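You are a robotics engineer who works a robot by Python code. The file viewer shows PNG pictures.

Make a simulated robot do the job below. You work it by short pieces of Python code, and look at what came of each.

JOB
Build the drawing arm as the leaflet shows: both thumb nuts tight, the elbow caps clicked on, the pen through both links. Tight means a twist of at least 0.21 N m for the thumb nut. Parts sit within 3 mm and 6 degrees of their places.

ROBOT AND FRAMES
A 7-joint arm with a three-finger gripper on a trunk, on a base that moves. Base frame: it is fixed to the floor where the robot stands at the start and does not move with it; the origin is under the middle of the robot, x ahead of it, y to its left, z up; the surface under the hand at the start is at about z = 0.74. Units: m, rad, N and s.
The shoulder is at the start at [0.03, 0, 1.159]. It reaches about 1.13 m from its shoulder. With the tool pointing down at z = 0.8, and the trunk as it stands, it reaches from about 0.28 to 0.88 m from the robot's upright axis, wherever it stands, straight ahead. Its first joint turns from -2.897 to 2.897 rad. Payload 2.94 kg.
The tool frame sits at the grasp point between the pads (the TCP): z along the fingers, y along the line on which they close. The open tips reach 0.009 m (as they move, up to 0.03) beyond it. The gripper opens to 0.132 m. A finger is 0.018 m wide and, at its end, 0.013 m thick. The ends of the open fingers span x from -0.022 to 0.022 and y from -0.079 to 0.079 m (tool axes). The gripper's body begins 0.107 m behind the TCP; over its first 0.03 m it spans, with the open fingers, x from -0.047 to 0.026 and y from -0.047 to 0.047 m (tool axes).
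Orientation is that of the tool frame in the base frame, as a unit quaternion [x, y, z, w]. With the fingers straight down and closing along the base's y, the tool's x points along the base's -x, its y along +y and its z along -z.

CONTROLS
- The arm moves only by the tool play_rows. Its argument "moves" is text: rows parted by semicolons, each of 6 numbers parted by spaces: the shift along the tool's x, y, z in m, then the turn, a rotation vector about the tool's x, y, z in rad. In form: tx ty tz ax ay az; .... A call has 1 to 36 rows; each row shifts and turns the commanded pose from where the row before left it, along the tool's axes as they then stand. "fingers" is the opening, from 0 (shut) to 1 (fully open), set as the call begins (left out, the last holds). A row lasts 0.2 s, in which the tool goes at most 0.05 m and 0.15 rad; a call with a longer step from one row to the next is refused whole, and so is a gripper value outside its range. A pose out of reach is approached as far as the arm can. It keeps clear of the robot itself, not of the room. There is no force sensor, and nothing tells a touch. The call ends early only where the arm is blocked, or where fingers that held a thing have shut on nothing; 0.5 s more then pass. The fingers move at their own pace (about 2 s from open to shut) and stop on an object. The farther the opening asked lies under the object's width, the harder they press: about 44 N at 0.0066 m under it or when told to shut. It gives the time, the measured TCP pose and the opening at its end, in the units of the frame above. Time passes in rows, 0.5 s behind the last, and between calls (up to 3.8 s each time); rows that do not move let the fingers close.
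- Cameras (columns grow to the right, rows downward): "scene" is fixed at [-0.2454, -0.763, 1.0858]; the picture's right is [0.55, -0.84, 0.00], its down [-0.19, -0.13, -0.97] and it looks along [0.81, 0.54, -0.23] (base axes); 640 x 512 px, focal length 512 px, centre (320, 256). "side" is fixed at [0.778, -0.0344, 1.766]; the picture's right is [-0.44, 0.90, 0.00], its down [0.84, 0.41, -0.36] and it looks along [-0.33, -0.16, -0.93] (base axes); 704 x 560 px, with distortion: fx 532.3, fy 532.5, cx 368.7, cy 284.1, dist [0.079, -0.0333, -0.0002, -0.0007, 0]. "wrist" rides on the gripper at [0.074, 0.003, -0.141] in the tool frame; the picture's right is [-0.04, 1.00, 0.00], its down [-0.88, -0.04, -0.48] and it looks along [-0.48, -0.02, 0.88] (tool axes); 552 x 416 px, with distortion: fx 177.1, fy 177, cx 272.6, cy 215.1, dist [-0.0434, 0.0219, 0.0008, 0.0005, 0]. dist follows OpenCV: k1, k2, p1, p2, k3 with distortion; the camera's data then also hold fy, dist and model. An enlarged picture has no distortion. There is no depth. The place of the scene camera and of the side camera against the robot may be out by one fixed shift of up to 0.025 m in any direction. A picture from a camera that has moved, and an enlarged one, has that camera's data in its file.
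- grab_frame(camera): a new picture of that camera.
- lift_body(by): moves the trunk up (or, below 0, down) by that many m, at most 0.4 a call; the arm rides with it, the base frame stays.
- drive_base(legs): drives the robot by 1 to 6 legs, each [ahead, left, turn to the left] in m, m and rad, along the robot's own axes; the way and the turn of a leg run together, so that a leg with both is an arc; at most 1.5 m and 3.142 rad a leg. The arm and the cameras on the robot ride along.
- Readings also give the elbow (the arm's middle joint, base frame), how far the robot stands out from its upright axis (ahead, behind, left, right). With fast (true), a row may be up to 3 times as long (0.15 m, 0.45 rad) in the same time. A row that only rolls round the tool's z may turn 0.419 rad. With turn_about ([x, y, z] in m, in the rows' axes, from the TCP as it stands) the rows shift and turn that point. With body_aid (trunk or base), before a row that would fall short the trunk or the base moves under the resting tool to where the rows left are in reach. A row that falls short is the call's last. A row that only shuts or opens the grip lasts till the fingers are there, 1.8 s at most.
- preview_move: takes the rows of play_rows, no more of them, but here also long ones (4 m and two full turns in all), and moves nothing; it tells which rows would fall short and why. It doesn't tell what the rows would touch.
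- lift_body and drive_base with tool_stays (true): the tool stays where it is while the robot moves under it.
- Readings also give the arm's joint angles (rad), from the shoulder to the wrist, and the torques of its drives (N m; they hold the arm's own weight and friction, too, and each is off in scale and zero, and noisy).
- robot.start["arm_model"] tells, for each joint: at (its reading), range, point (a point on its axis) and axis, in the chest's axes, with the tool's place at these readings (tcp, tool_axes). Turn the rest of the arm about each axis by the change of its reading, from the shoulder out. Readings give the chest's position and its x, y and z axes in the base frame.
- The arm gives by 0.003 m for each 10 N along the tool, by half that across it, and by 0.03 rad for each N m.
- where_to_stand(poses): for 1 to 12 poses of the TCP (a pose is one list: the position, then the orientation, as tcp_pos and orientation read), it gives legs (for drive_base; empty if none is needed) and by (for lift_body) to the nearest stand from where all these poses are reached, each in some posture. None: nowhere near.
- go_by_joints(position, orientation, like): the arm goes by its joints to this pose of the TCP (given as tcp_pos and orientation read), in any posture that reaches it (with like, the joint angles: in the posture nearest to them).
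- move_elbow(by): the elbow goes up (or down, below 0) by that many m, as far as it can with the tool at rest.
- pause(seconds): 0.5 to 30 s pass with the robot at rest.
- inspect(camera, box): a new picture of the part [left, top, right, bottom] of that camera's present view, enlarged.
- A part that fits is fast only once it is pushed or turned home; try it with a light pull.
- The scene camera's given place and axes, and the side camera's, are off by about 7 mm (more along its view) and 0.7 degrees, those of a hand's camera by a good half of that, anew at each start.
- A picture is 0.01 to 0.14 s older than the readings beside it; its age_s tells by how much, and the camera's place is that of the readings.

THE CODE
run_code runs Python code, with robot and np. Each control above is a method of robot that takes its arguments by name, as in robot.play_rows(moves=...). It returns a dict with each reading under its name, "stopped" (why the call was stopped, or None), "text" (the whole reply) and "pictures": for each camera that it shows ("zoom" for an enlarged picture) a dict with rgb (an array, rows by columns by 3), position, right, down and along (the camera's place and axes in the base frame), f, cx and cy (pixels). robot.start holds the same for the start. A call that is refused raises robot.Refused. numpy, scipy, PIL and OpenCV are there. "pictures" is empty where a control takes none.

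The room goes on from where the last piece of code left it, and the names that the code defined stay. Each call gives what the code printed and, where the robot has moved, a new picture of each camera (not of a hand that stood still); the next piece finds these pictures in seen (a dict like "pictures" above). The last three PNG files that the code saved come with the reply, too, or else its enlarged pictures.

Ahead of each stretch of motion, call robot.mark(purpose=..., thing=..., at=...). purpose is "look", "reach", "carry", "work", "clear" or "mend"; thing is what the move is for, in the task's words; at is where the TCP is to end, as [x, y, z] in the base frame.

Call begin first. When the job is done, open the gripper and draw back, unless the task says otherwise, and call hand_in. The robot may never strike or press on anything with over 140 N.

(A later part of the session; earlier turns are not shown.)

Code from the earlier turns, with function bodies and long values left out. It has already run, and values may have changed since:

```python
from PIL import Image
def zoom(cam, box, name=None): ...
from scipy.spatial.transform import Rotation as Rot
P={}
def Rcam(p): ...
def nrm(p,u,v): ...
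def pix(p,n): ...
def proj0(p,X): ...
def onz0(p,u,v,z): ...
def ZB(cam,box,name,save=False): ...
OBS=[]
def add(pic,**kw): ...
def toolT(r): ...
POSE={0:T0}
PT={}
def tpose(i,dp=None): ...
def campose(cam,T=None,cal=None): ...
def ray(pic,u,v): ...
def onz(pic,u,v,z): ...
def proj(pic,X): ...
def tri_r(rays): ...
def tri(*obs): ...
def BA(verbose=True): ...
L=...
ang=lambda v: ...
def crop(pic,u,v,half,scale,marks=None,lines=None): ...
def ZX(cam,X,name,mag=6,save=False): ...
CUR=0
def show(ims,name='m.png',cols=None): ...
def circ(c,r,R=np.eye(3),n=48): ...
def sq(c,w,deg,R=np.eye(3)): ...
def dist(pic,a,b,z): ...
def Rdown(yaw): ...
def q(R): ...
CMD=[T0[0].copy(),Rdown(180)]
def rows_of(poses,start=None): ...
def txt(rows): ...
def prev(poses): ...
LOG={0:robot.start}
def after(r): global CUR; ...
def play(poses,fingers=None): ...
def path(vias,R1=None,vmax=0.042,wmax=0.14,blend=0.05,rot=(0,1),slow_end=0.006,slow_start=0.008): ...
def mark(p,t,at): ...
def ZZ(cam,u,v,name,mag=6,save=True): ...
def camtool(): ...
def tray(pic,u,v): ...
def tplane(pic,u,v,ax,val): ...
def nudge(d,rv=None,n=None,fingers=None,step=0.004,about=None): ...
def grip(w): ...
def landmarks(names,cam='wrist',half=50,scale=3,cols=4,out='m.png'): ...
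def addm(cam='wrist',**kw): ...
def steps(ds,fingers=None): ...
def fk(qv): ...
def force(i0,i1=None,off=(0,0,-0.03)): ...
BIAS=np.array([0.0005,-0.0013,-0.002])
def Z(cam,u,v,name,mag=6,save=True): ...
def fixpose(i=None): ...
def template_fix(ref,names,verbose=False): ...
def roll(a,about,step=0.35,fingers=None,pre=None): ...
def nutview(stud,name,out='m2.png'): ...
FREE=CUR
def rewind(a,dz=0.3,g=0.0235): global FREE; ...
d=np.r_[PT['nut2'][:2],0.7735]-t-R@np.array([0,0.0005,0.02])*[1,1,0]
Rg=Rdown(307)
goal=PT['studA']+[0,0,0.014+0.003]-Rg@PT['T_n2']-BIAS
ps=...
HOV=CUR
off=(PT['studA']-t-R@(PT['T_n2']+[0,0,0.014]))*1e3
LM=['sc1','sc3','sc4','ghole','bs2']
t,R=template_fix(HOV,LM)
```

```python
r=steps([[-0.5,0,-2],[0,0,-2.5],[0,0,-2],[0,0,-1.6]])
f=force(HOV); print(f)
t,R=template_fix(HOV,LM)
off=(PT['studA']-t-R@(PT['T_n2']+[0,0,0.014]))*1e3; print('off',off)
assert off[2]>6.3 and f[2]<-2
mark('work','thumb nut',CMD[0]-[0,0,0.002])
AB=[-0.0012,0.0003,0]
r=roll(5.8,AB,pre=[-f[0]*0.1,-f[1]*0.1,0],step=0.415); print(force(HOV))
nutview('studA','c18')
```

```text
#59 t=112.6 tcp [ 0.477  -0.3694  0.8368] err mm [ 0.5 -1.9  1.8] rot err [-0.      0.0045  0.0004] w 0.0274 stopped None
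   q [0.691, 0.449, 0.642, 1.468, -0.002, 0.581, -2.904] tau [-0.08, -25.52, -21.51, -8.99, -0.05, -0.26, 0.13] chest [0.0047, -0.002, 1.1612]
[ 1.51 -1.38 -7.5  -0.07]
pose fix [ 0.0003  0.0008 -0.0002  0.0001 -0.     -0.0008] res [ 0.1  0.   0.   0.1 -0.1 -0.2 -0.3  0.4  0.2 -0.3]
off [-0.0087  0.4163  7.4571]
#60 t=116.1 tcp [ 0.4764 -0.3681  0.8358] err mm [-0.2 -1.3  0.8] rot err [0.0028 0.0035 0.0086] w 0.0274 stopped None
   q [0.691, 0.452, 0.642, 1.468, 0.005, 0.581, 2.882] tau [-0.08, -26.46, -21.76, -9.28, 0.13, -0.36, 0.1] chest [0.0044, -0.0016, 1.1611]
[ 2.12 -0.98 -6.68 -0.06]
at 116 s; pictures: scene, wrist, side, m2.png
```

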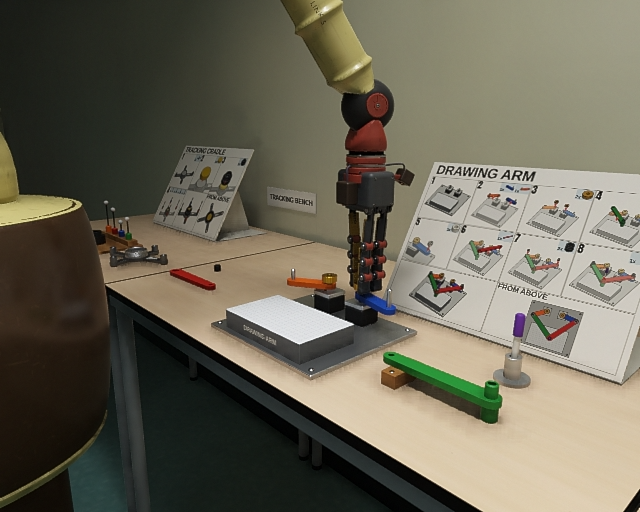

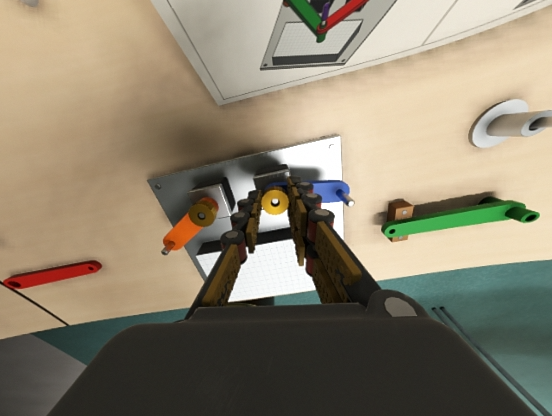

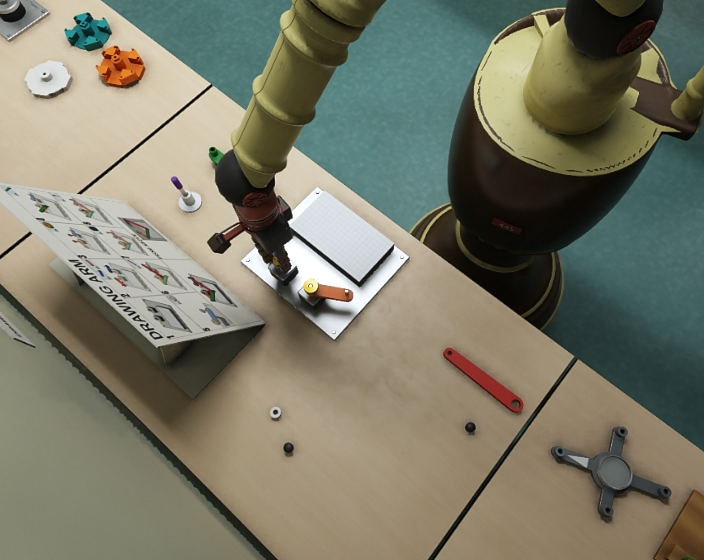

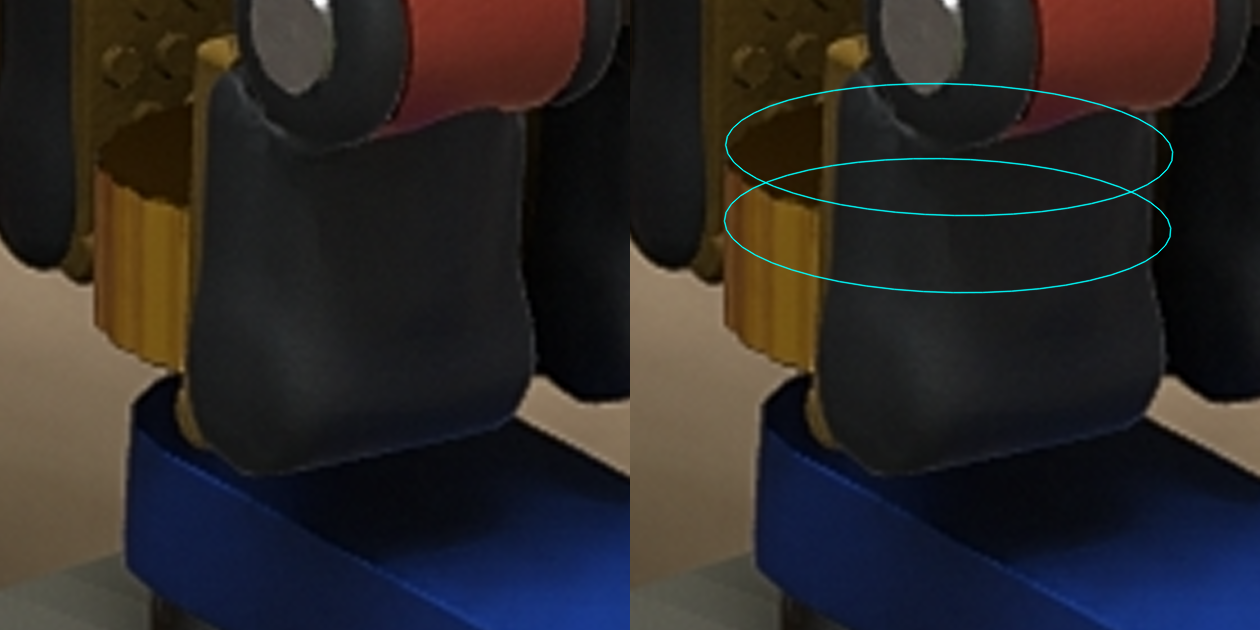

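```python
for k in range(3):
    rewind(5.8,3.2 if k==0 else 0)
    r=roll(5.8,AB,pre=[0,0,-1.05],step=0.415); f=force(FREE); print(f)
    nutview('studA','c18','m%d.png'%k)
    if abs(r['joint torques'][6]-0.07)>0.12 or np.abs(f[:3]).max()>12: break
```

```text
#61 t=116.8 tcp [ 0.4783 -0.3676  0.8371] err mm [ 1.7 -0.8 -1.1] rot err [-0.0024 -0.0015  0.0062] w 0.0388 stopped None
   q [0.689, 0.445, 0.646, 1.473, 0.0, 0.571, 2.887] tau [0.45, -29.59, -23.23, -9.2, -0.1, 0.21, 0.09] chest [0.0054, -0.0034, 1.1611]
#62 t=120.2 tcp [ 0.4749 -0.368   0.8376] err mm [-1.4 -0.6 -0.6] rot err [0.0036 0.0027 0.012 ] w 0.0388 stopped None
   q [0.693, 0.447, 0.642, 1.473, 0.002, 0.579, -2.922] tau [0.12, -28.86, -23.63, -9.43, -0.03, 0.39, 0.09] chest [0.0052, -0.0035, 1.1612]
#63 t=121.1 tcp [ 0.4753 -0.3679  0.8377] err mm [-1.  -0.5 -0.5] rot err [-0.0036  0.0018  0.0031] w 0.0271 stopped None
   q [0.691, 0.443, 0.644, 1.477, -0.003, 0.571, -2.908] tau [-0.43, -27.68, -22.17, -8.47, 0.13, 0.75, 0.06] chest [0.0051, -0.0034, 1.1612]
#64 t=124.5 tcp [ 0.4771 -0.3678  0.836 ] err mm [ 0.5 -1.  -1.1] rot err [0.     0.     0.0023] w 0.0271 stopped None
   q [0.691, 0.447, 0.648, 1.47, 0.005, 0.576, 2.885] tau [0.32, -27.11, -22.11, -8.73, -0.04, 0.46, 0.02] chest [0.0052, -0.0031, 1.1612]
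[-0.14  0.08 -2.85  0.06]
#65 t=125.4 tcp [ 0.4777 -0.3681  0.8336] err mm [ 1.1 -1.3 -3.5] rot err [0.0024 0.0015 0.0023] w 0.0391 stopped None
   q [0.691, 0.449, 0.648, 1.47, 0.005, 0.576, 2.885] tau [0.36, -29.55, -23.69, -9.14, -0.02, 0.29, 0.04] chest [0.0052, -0.0034, 1.1612]
#66 t=128.7 tcp [ 0.4755 -0.3676  0.8354] err mm [-0.8 -0.2 -1.7] rot err [ 0.0063 -0.0009  0.0094] w 0.0391 stopped None
   q [0.695, 0.445, 0.648, 1.473, 0.009, 0.576, -2.927] tau [0.03, -28.7, -23.84, -9.73, 0.05, 0.39, 0.07] chest [0.0051, -0.0034, 1.1612]
#67 t=129.4 tcp [ 0.4762 -0.3668  0.8357] err mm [-0.1  0.6 -1.4] rot err [-0.0009 -0.0018  0.0094] w 0.0272 stopped None
   q [0.693, 0.442, 0.649, 1.477, 0.005, 0.567, -2.922] tau [0.59, -28.94, -23.61, -9.36, -0.14, 0.33, 0.12] chest [0.0053, -0.0033, 1.1612]
#68 t=133.1 tcp [ 0.4767 -0.3675  0.8336] err mm [ 0.1 -0.7 -2.5] rot err [ 0.002  -0.0004  0.0004] w 0.0269 stopped None
   q [0.693, 0.447, 0.649, 1.468, 0.005, 0.574, 2.885] tau [0.55, -28.07, -22.46, -8.92, -0.13, 0.03, 0.06] chest [0.005, -0.0029, 1.1612]
[ 0.03 -1.32 -3.13  0.01]
#69 t=134.0 tcp [ 0.4763 -0.3686  0.8336] err mm [-0.3 -1.8 -2.5] rot err [0.0024 0.0015 0.0106] w 0.0394 stopped None
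   q [0.693, 0.447, 0.649, 1.47, 0.005, 0.576, 2.876] tau [0.17, -29.21, -23.6, -9.12, -0.11, 0.39, 0.03] chest [0.0052, -0.0034, 1.1612]
#70 t=137.4 tcp [ 0.4763 -0.3691  0.835 ] err mm [ 0.  -1.7 -1.1] rot err [0.0027 0.0054 0.0156] w 0.0394 stopped None
   q [0.693, 0.45, 0.646, 1.468, 0.002, 0.579, -2.925] tau [0.2, -29.47, -23.71, -9.18, -0.03, 0.35, 0.08] chest [0.0052, -0.0036, 1.1612]
#71 t=138.8 tcp [ 0.4773 -0.3696  0.8349] err mm [ 1.  -2.2 -1.2] rot err [-0.0018  0.0054  0.0094] w 0.0272 stopped None
   q [0.691, 0.45, 0.646, 1.466, -0.003, 0.579, -2.913] tau [-1.18, -27.97, -21.99, -8.15, 0.26, 0.69, 0.11] chest [0.005, -0.0037, 1.1612]
#72 t=142.2 tcp [ 0.4769 -0.3688  0.8344] err mm [ 0.3 -2.  -0.6] rot err [-0.0004 -0.002   0.0106] w 0.0272 stopped None
   q [0.691, 0.447, 0.651, 1.468, 0.005, 0.569, 2.878] tau [-0.13, -27.01, -20.83, -7.17, 0.04, 1.23, 0.11] chest [0.0054, -0.0036, 1.1612]
[-1.86  2.12 -2.39 -0.02]
at 142 s; pictures: scene, wrist, side, m0.png, m1.png, m2.png
```

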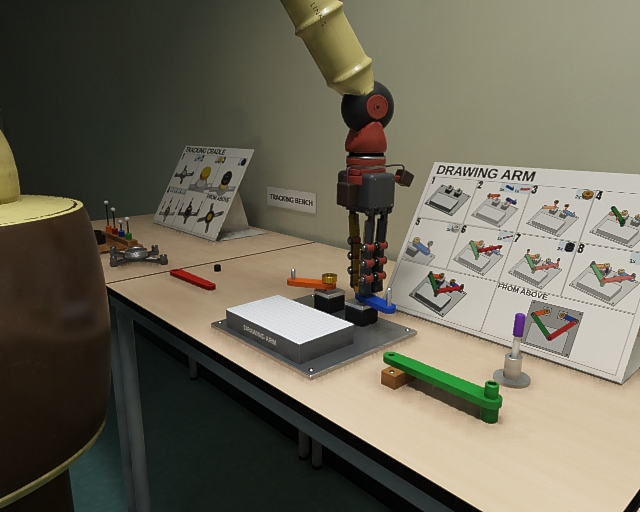

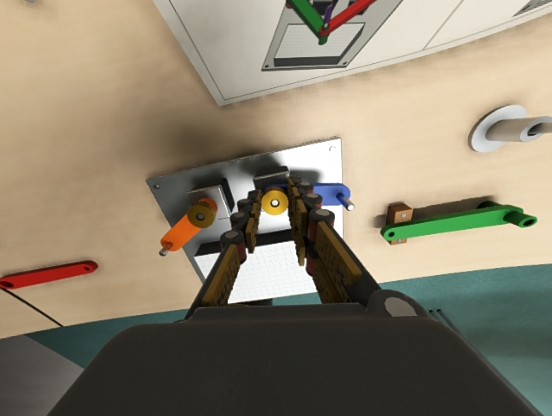

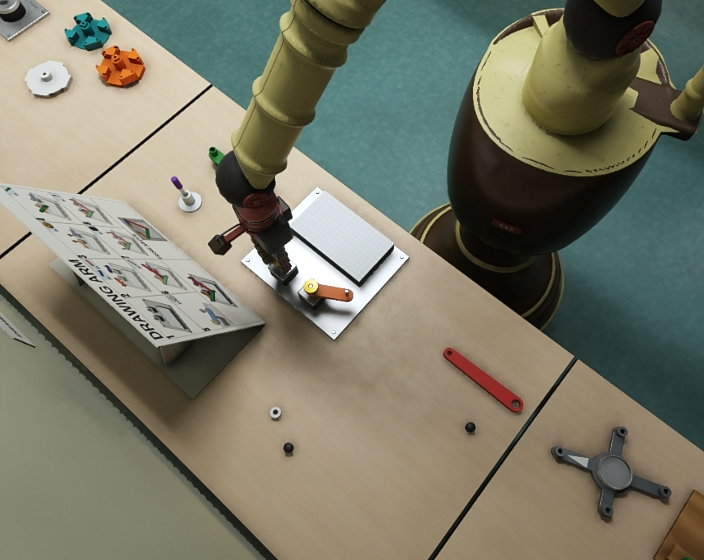

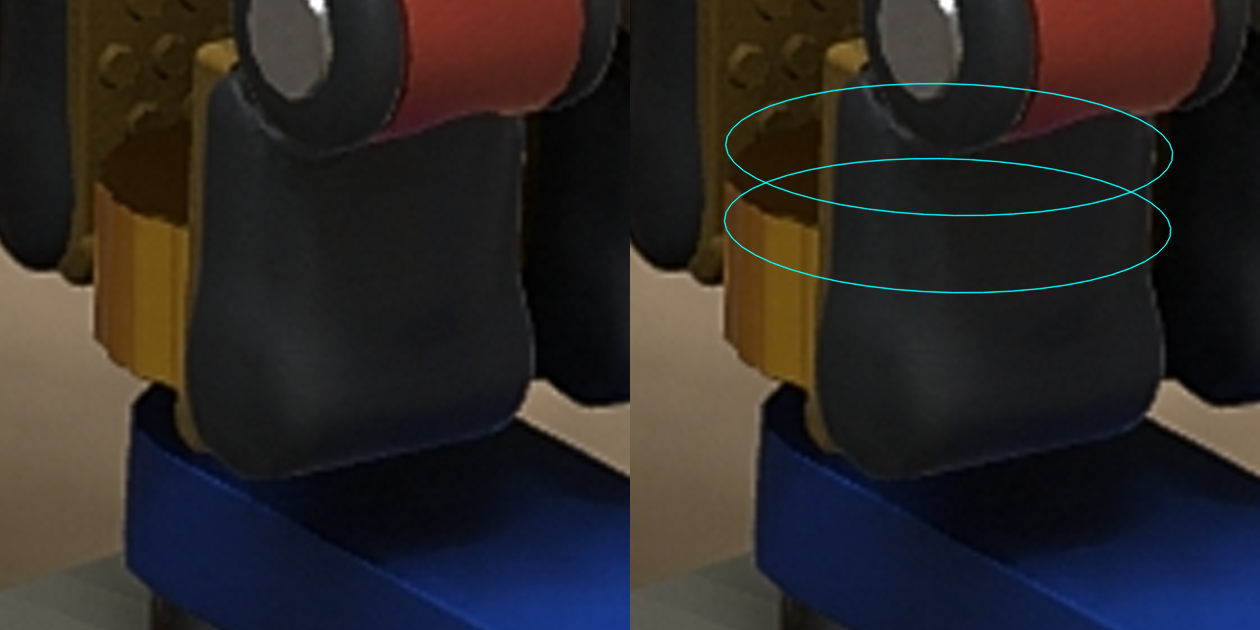

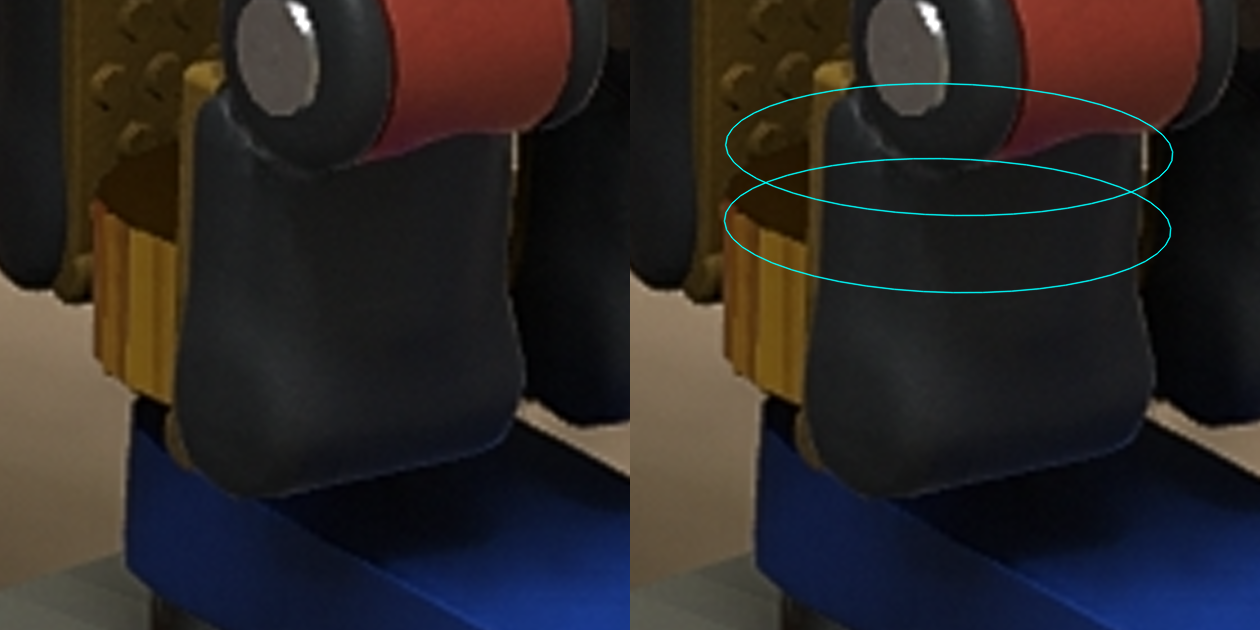

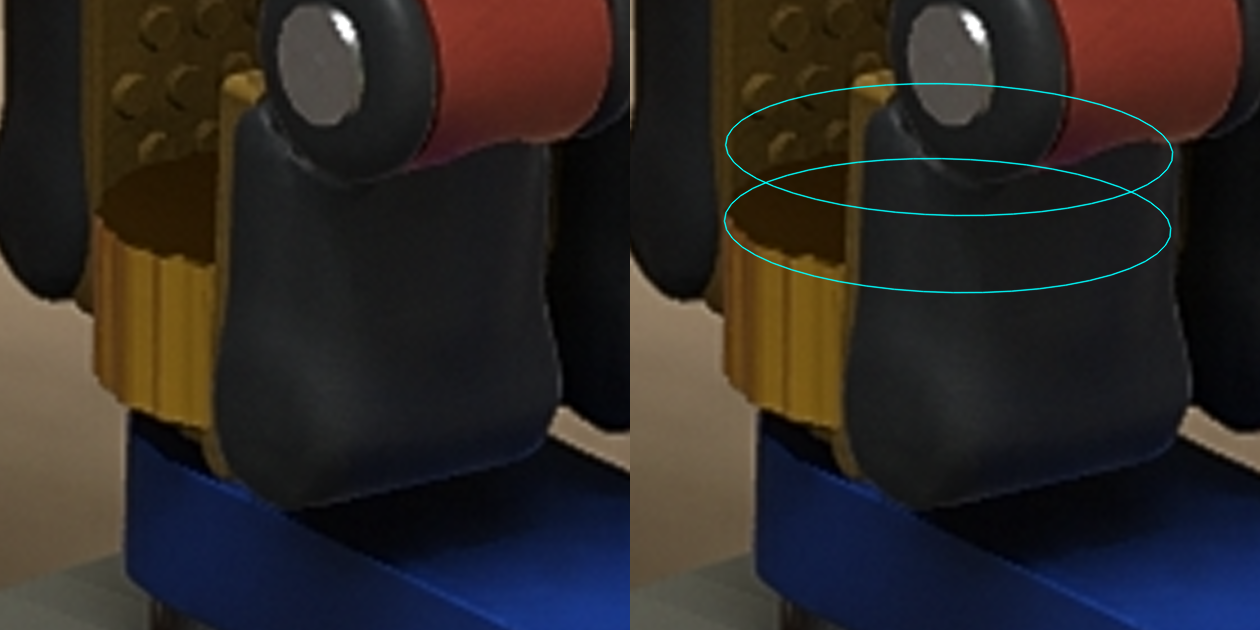

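```python
rewind(3.6,0,g=0)
r=roll(1.85,AB,step=0.4)
for k in range(9):
    tq=r['joint torques'][6]-0.07
    if tq>0.34: break
    r=roll(0.2 if tq<0.1 else 0.12,AB,step=0.1)
print(force(FREE))
nutview('studA','c18'); Image.fromarray(P['c18']['rgb']).save('c18.png'); ZX('wrist',PT['studA'],'w18',6,True);
```

```text
#73 t=143.2 tcp [ 0.4777 -0.3668  0.8327] err mm [ 1.1  0.  -2.3] rot err [0.     0.     0.0086] w 0.0383 stopped None
   q [0.691, 0.449, 0.651, 1.468, 0.005, 0.569, 2.88] tau [0.87, -28.8, -23.68, -9.72, 0.06, 0.38, 0.02] chest [0.0052, -0.0033, 1.1612]
#74 t=145.5 tcp [ 0.475  -0.3682  0.8334] err mm [ 0.9 -1.3 -1.6] rot err [0.002  0.     0.0154] w 0.0383 stopped None
   q [0.695, 0.445, 0.651, 1.471, 0.005, 0.572, -0.731] tau [0.85, -28.66, -23.35, -9.21, -0.09, 0.43, 0.14] chest [0.0052, -0.0033, 1.1612]
#75 t=146.6 tcp [ 0.4749 -0.3681  0.8334] err mm [ 0.8 -1.2 -1.6] rot err [0.004  0.002  0.0074] w 0.0267 stopped None
   q [0.695, 0.445, 0.651, 1.471, 0.005, 0.574, -0.723] tau [0.63, -29.55, -23.6, -9.45, -0.09, 0.15, 0.09] chest [0.0052, -0.0032, 1.1612]
#76 t=148.1 tcp [ 0.4758 -0.3671  0.8325] err mm [ 0.4 -1.7 -2.5] rot err [ 0.004  -0.002   0.0045] w 0.0267 stopped None
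   q [0.691, 0.445, 0.651, 1.473, 0.007, 0.567, 1.133] tau [-2.22, -29.53, -24.47, -10.54, 0.53, -0.3, 0.04] chest [0.0047, -0.0017, 1.162]
#77 t=148.8 tcp [ 0.476  -0.3671  0.8325] err mm [ 0.4 -1.7 -2.5] rot err [ 0.0028 -0.0006  0.0135] w 0.0267 stopped None
   q [0.691, 0.445, 0.651, 1.473, 0.005, 0.567, 1.326] tau [-2.14, -29.42, -24.74, -10.69, 0.63, -0.18, 0.17] chest [0.0047, -0.0017, 1.162]
#78 t=149.6 tcp [ 0.476  -0.3671  0.8325] err mm [ 0.3 -1.7 -2.5] rot err [ 0.0009 -0.0018  0.0206] w 0.0267 stopped None
   q [0.691, 0.443, 0.651, 1.475, 0.003, 0.567, 1.438] tau [-0.47, -31.47, -25.56, -10.69, 0.33, -0.02, 0.39] chest [0.005, -0.003, 1.1621]
#79 t=150.4 tcp [ 0.476  -0.3672  0.8324] err mm [ 0.1 -1.7 -2.6] rot err [0.001  0.0027 0.0278] w 0.0267 stopped None
   q [0.691, 0.447, 0.651, 1.473, 0.002, 0.569, 1.555] tau [-0.28, -29.73, -24.88, -10.64, 0.47, -0.07, 0.52] chest [0.0048, -0.0027, 1.1622]
[ 2.61  0.43  1.05 -0.36]
at 150 s; pictures: scene, wrist, side, m2.png, c18.png, w18.png
```

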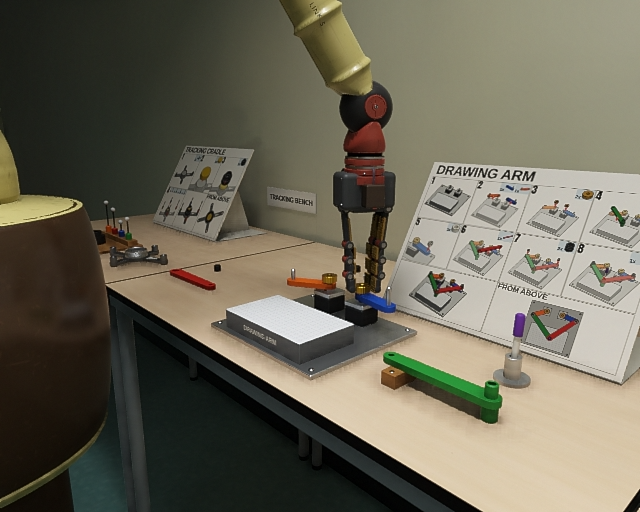

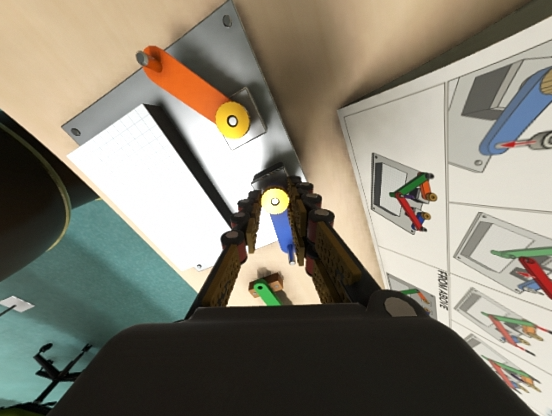

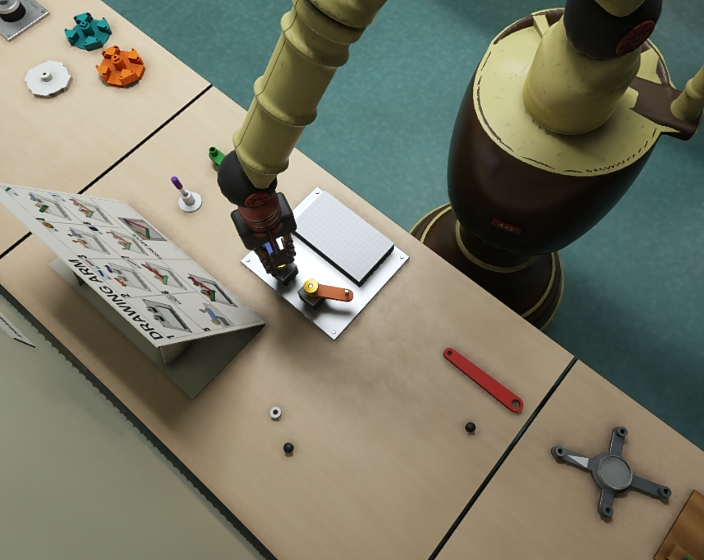

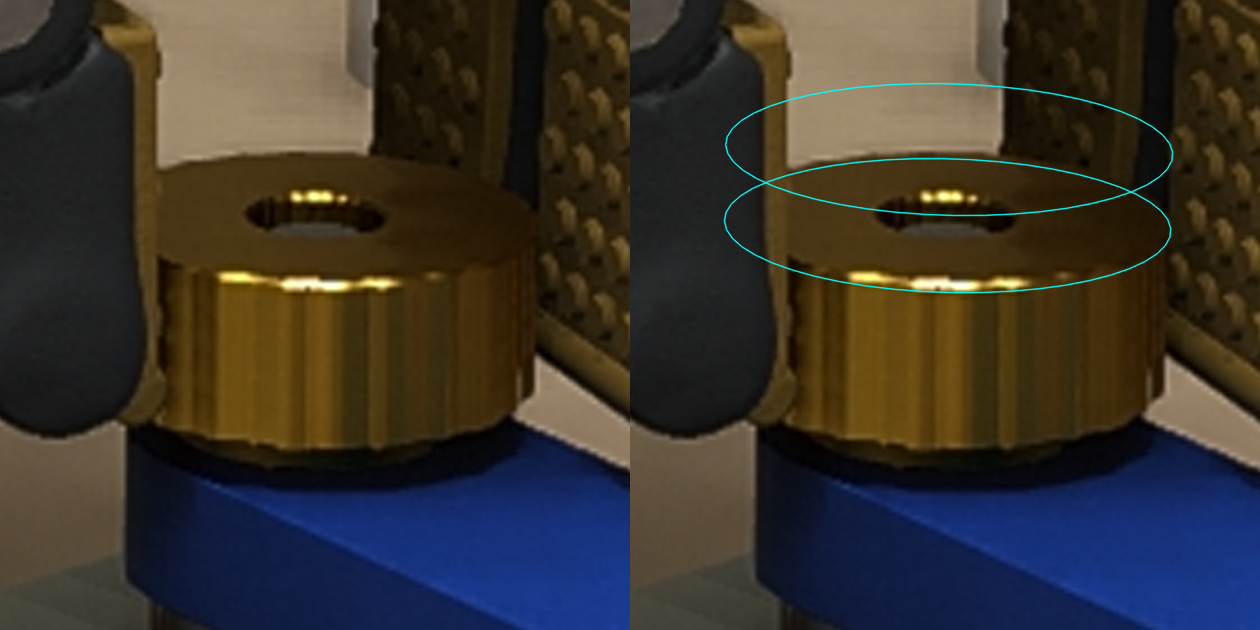

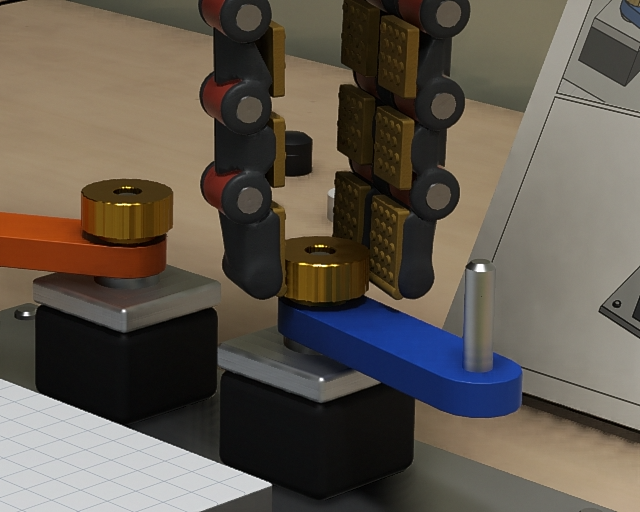

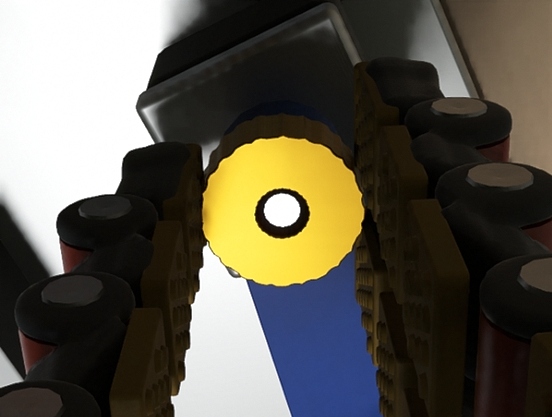

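```python
mark('clear','thumb nut',CMD[0]+[0,0,0.06])
grip(0.046)
def resync(ids):
    e=np.mean([Rot.from_matrix(POSE[i][1]@LOG[i]['cmd'][1].T).as_rotvec() for i in ids],0); print('yaw resync',e); CMD[1]=Rot.from_rotvec([0,0,e[2]]).as_matrix()@CMD[1]
resync([73,74,CUR,CUR])
gd=PT['tube']-PT['ghole']; gd[2]=0; gd/=np.linalg.norm(gd)
gc=PT['ghole']+gd*0.064; gy=ang(-gd)
goal=np.r_[gc[:2],0.812]-BIAS
mark('reach','green link',np.r_[gc[:2],0.786])
ps=path([CMD[0]+[0,0,0.06],np.r_[goal[:2],0.875],goal],Rdown(gy),blend=0.035,rot=(0.15,0.85),slow_start=0.006); print(len(ps))
prev(ps)
r=play(ps)
PT['OP']=PT['studB']+[0.07*np.cos(np.radians(104.5)),0.07*np.sin(np.radians(104.5)),0.0065]
PT['BP']=PT['studA']+[0.07*np.cos(np.radians(-115.3)),0.07*np.sin(np.radians(-115.3)),0.0165]
landmarks(['ghole','tube','bs1','bs2','sc1','sc3','BP','pen'])
landmarks(['OP','BP'],'scene',25,6,cols=2,out='m2.png')
landmarks(['OP','BP'],'side',25,6,cols=2,out='m3.png')
```

```text
#80 t=151.1 tcp [ 0.4771 -0.3666  0.8345] err mm [ 1.2 -1.1 -0.5] rot err [0.     0.     0.0099] w 0.0458 stopped None
   q [0.689, 0.447, 0.649, 1.471, 0.002, 0.572, 1.571] tau [0.73, -29.69, -23.22, -9.15, 0.06, 0.31, 0.11] chest [0.0051, -0.0027, 1.1622]
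yaw resync [0.0005 0.     0.011 ]
12
every row is in reach
#81 t=153.9 tcp [ 0.3267 -0.5513  0.8088] err mm [ 2.3 -3.7 -5.2] rot err [ 0.0019  0.004  -0.0057] w 0.0458 stopped None
   q [1.077, 0.586, 0.604, 1.33, -0.002, 0.621, 0.757] tau [-0.05, -32.96, -24.08, -9.62, -0.07, 0.24, 0.1] chest [0.0027, -0.005, 1.1621]
at 154 s; pictures: scene, wrist, side, m.png, m2.png, m3.png
```

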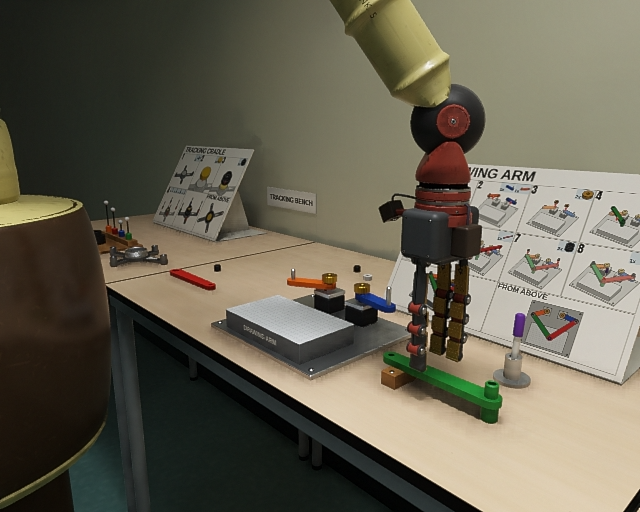

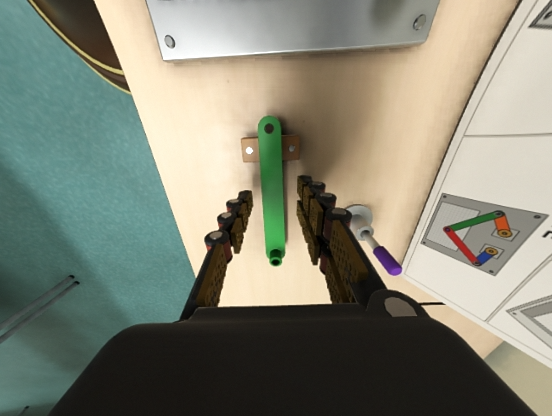

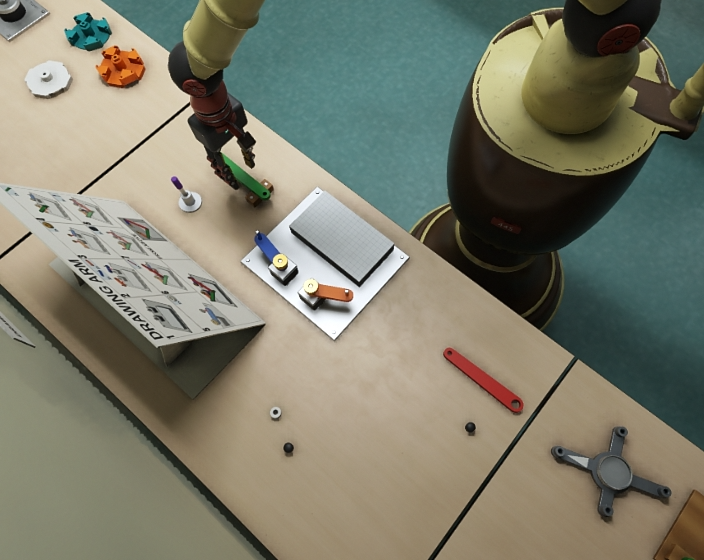

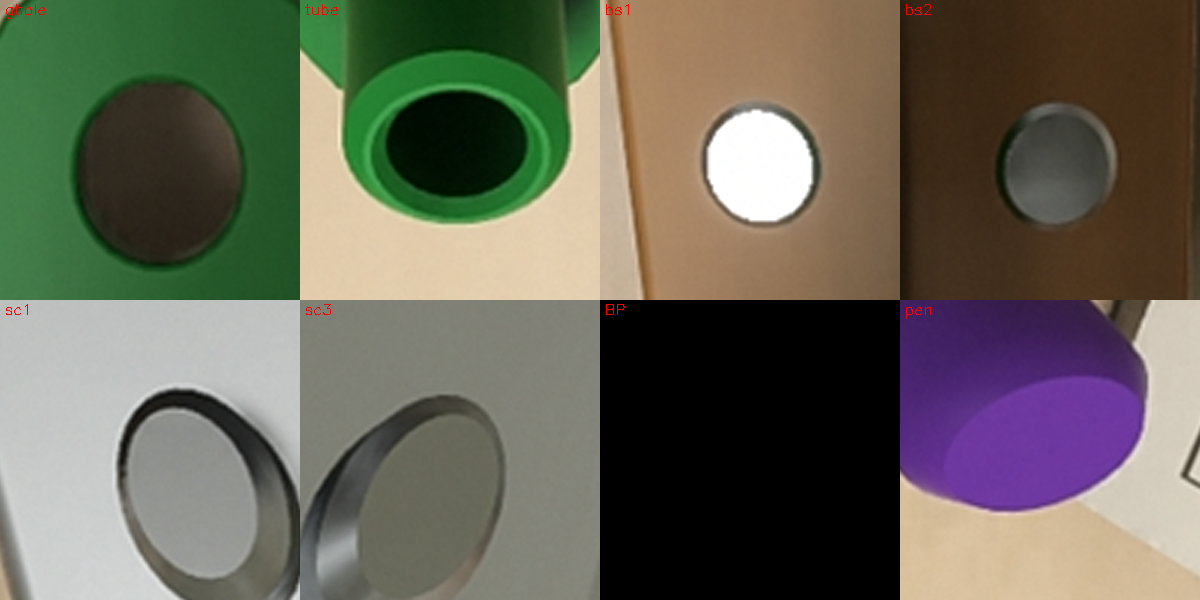

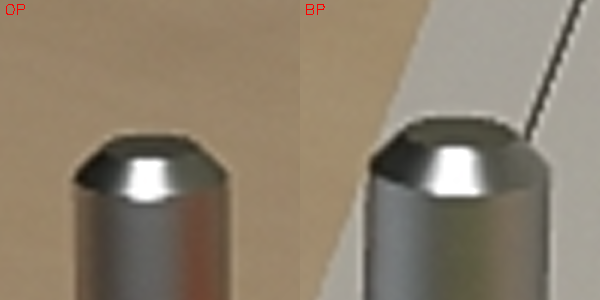

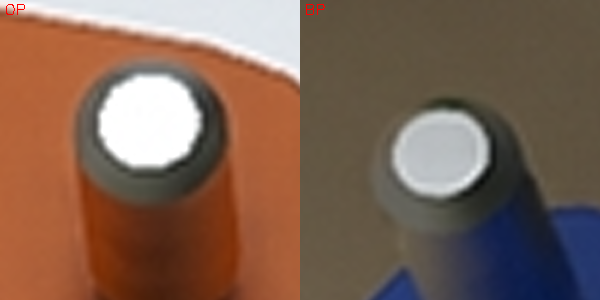

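```python
addm(ghole=(159,171),tube=(457,149),bs1=(760,166),bs2=(1055,168),sc1=(192,493),sc3=(429,505),pen=(1044,444))
addm('scene',OP=(151,144),BP=(461,130));addm('side',OP=(150,121),BP=(441,153))
BA(False)
for k in('ghole','tube','pen','OP','BP','studA','studB','pa1','rsm','rbig','spacer','cap1','cap2'): print(k,PT[k])
print(ang(PT['OP']-PT['studB']),ang(PT['BP']-PT['studA']),np.linalg.norm((PT['OP']-PT['studB'])[:2]),np.linalg.norm((PT['BP']-PT['studA'])[:2]),np.linalg.norm((PT['tube']-PT['ghole'])[:2]),np.linalg.norm((PT['rsm']-PT['rbig'])[:2]))
t,R=tpose(CUR); print(t,t-CMD[0],R.T@(PT['ghole']-t),R.T@(PT['tube']-t),R[:,2])
def meet(a,b,l):
    m=(a+b)[:2]/2; d=(b-a)[:2]; h=np.sqrt(l*l-d@d/4); n=np.array([d[1],-d[0]])/np.linalg.norm(d); return m+n*h*(1 if n[0]<0 else -1)
PEN=meet(PT['OP'],PT['BP'],0.1499); print(PEN,L['pen'],ang(PEN-PT['OP'][:2]),ang(PEN-PT['BP'][:2]))
```

```text
rms 0.41087209457030877 cost 56.0241976023849
scene [-0.0017  0.0007 -0.0008 -0.0182  0.0042  0.0013]
side [-0.0009  0.0003  0.0023 -0.0003 -0.0028  0.0014]
wrist [-0.0047  0.0023  0.0014  0.0036  0.0025 -0.0004]
shift [-0.0067  0.0033 -0.0124]
pose 0 [ 0.0007 -0.0003 -0.0003 -0.0009 -0.0002 -0.    ]
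pose 1 [ 0.0002 -0.0011 -0.0008  0.0006 -0.0001 -0.    ]
pose 2 [ 0.0002  0.0008  0.0012 -0.0008  0.0005  0.0018]
pose 4 [ 0. -0. -0. -0.  0.  0.]
pose 5 [-0.0002  0.0002 -0.0002  0.0003  0.0016  0.0004]
pose 6 [-0.0005  0.0003 -0.0003 -0.0005 -0.0002  0.0006]
pose 11 [-0.0007  0.0002 -0.0004 -0.0002 -0.0001  0.0003]
pose 14 [-0.0009 -0.0006 -0.001  -0.0014 -0.0017 -0.0003]
pose 19 [-0.0007  0.0004  0.0009  0.0007 -0.0007  0.0003]
pose 24 [ 0.0004 -0.0002  0.0005  0.     -0.     -0.0004]
pose 25 [-0.0001  0.0002 -0.0004 -0.0003  0.0005 -0.0005]
pose 26 [ 0.0006 -0.0007 -0.0008 -0.0003 -0.0006 -0.0004]
pose 27 [-0.     -0.0009  0.0009 -0.0001  0.0007  0.0002]
pose 28 [-0.0003  0.0001 -0.0004  0.0004 -0.0019 -0.0011]
pose 54 [ 0.0006  0.0003  0.0005  0.0001 -0.0001  0.    ]
pose 56 [-0.0001 -0.0002 -0.0012 -0.0001 -0.0003  0.0003]
pose 57 [ 0.0007 -0.0002  0.0002  0.0001 -0.0012 -0.0005]
pose 58 [ 0.0005  0.0001  0.0011  0.      0.0001 -0.0007]
pose 59 [-0.0001  0.0008 -0.0003  0.0002  0.0002 -0.0005]
pose 81 [-0.0003  0.0007  0.0013  0.0015  0.0001  0.0012]
ghole [ 0.341  -0.4874  0.7691]
tube [ 0.3029 -0.6322  0.7857]
pen [ 0.4186 -0.6339  0.834 ]
OP [ 0.4772 -0.2233  0.8191]
BP [ 0.4463 -0.4312  0.829 ]
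studA [ 0.4754 -0.3678  0.8118]
studB [ 0.4958 -0.2905  0.8118]
pa1 [ 0.2839 -0.3739  0.7787]
rsm [ 0.4829 -0.003   0.7497]
rbig [0.518  0.1425 0.7497]
spacer [ 0.7243 -0.2485  0.7495]
cap1 [0.5928 0.0831 0.7547]
cap2 [ 0.7673 -0.197   0.7547]
105.44684246823834 -114.65336541251976 0.06968275504030438 0.0697601117540559 0.14975264596100085 0.149663881577656
[ 0.3264 -0.5506  0.8101] [ 0.002  -0.003  -0.0039] [ 0.0648 -0.0022  0.0411] [-0.0849 -0.0014  0.0242] [-0.0041  0.0035 -1.    ]
[ 0.3561 -0.3115] [ 0.3563 -0.3102] -143.93007912421052 127.03548723213989
at 154 s; pictures: none, as the robot has not moved
```

```python
d=R@np.array([0,-0.0022,0]); d[2]=0.7865-t[2]; print(d)
nudge(d,rv=[0,0,0.005],step=0.008)
r=grip(0)
t,R=tpose(CUR); PT['T_gh']=R.T@(PT['ghole']-t); PT['T_gt']=R.T@(PT['tube']-t)
landmarks(['T_gh','T_gt','bs1','bs2','sc1','sc3'],cols=3)
landmarks(['T_gh','T_gt'],'scene',50,3,cols=2,out='m2.png')
ZX('scene',gc,'c24',3.5,True);
```

```text
[-0.0021  0.0006 -0.0236]
#82 t=154.9 tcp [ 0.3247 -0.5479  0.7882] err mm [ 2.5 -0.8 -2.2] rot err [ 0.0019  0.004  -0.0007] w 0.0458 stopped None
   q [1.079, 0.616, 0.616, 1.318, -0.003, 0.59, 0.749] tau [0.62, -33.16, -23.99, -9.32, 0.01, 0.22, 0.07] chest [0.0028, -0.0051, 1.1621]
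#83 t=156.3 tcp [ 0.3253 -0.5483  0.7891] err mm [ 3.1 -1.2 -1.3] rot err [-0.0009  0.0044 -0.0007] w 0.0241 stopped None
   q [1.079, 0.614, 0.618, 1.319, -0.003, 0.585, 0.749] tau [0.34, -32.65, -23.78, -9.26, -0.1, 0.17, 0.11] chest [0.0027, -0.0049, 1.1621]
at 156 s; pictures: scene, wrist, side, m.png, m2.png, c24.png
```

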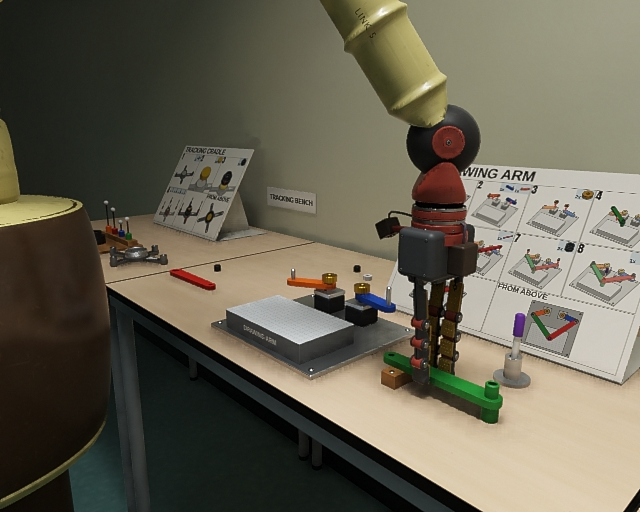

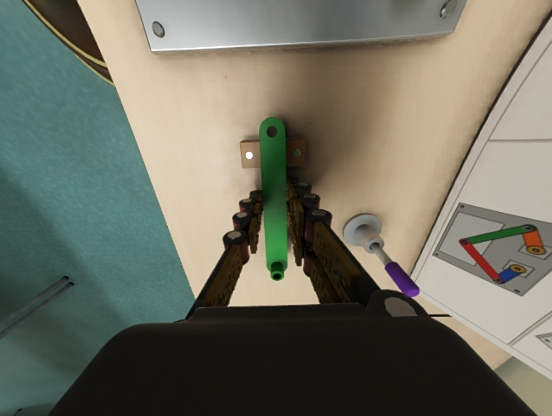

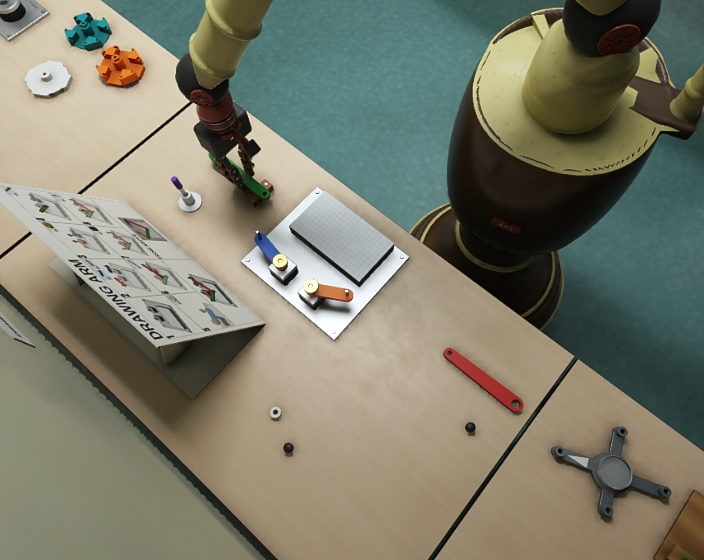

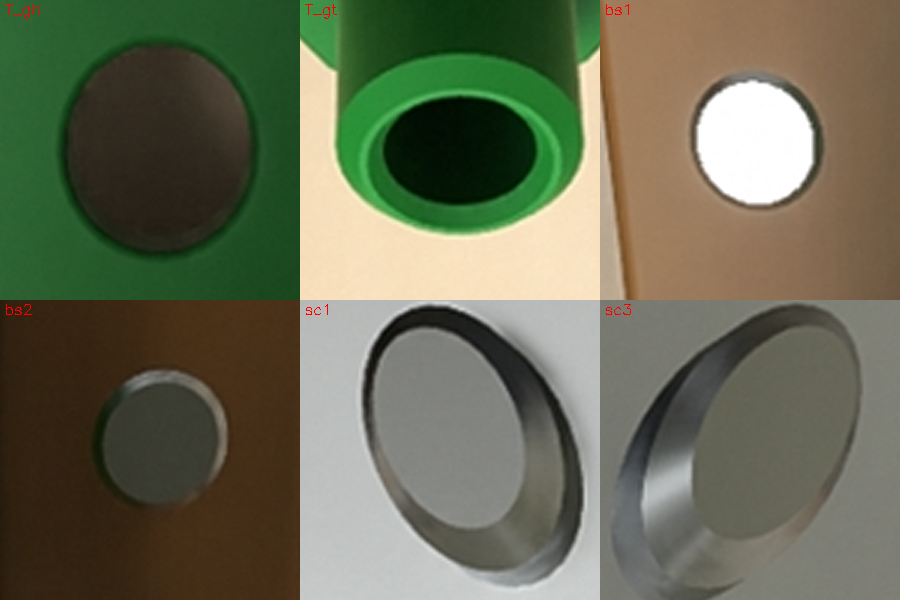

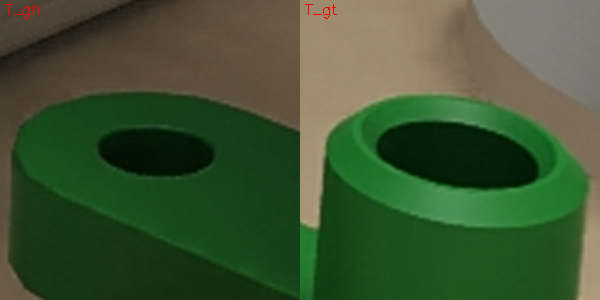

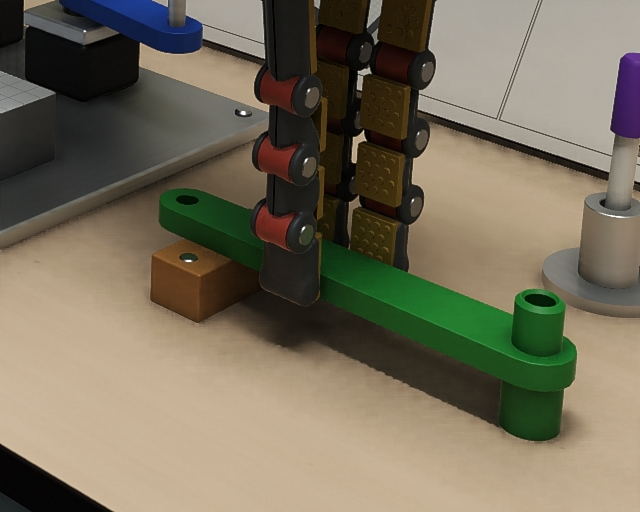

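```python
addm(bs1=(756,143),bs2=(160,443),sc1=(449,427),sc3=(775,431)); t,R=fixpose()
addm(T_gh=(158,148),T_gt=(460,159)); addm('scene',T_gh=(156,152),T_gt=(459,146))
def tpoint(k):
    PT[k]=tri_r([tray(o[0],o[2],o[3]) for o in OBS if o[1]==k and P[o[0]]['pose']==CUR]); print(k,PT[k]); return PT[k]
tpoint('T_gh');tpoint('T_gt')
v=PT['T_gh']-PT['T_gt']; assert abs(np.linalg.norm(v[:2])-0.15)<0.001
Rg=Rdown(ang(PT['OP'][:2]-PEN)+ang(v)); BIAS=np.array([0.001,-0.0012,-0.002])
goal=PT['OP']+[0,0,0.010+0.003]-Rg@PT['T_gh']-BIAS
ps=path([CMD[0]+[0,0,0.095],goal+[0,0,0.03],goal],Rg,blend=0.045,rot=(0.15,0.85),slow_start=0.004,slow_end=0.003); print(len(ps))
prev(ps)
mark('carry','green link',goal-[0,0,0.023])
r=play(ps); HOV=CUR
landmarks(['OP','sc2','sc4','rsm','spacer','sc3','T_gh','T_gt'])
landmarks(['T_gh','T_gt'],'scene',37,4,cols=2,out='m2.png')
ZX('scene',CMD[0]-[0,0,.03],'c25',4.5,True);
```

```text
pose fix [-0.0005 -0.0003 -0.0005 -0.0003 -0.0005  0.0008] res [ 0.1 -0.3 -0.2 -0.2 -0.1  0.3  0.2  0.1]
T_gh [0.063  0.0004 0.0193]
T_gt [-0.0868  0.      0.0028]
14
every row is in reach
#84 t=159.5 tcp [ 0.4255 -0.2605  0.8508] err mm [ 0.4 -1.5 -2.6] rot err [ 0.0032  0.0031 -0.0019] w 0.0241 stopped None
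   q [0.585, 0.216, 0.74, 1.737, 0.0, 0.447, 1.925] tau [0.04, -23.9, -21.54, -7.96, -0.09, 0.21, 0.09] chest [0.0054, -0.0004, 1.1613]
at 160 s; pictures: scene, wrist, side, m.png, m2.png, c25.png
```

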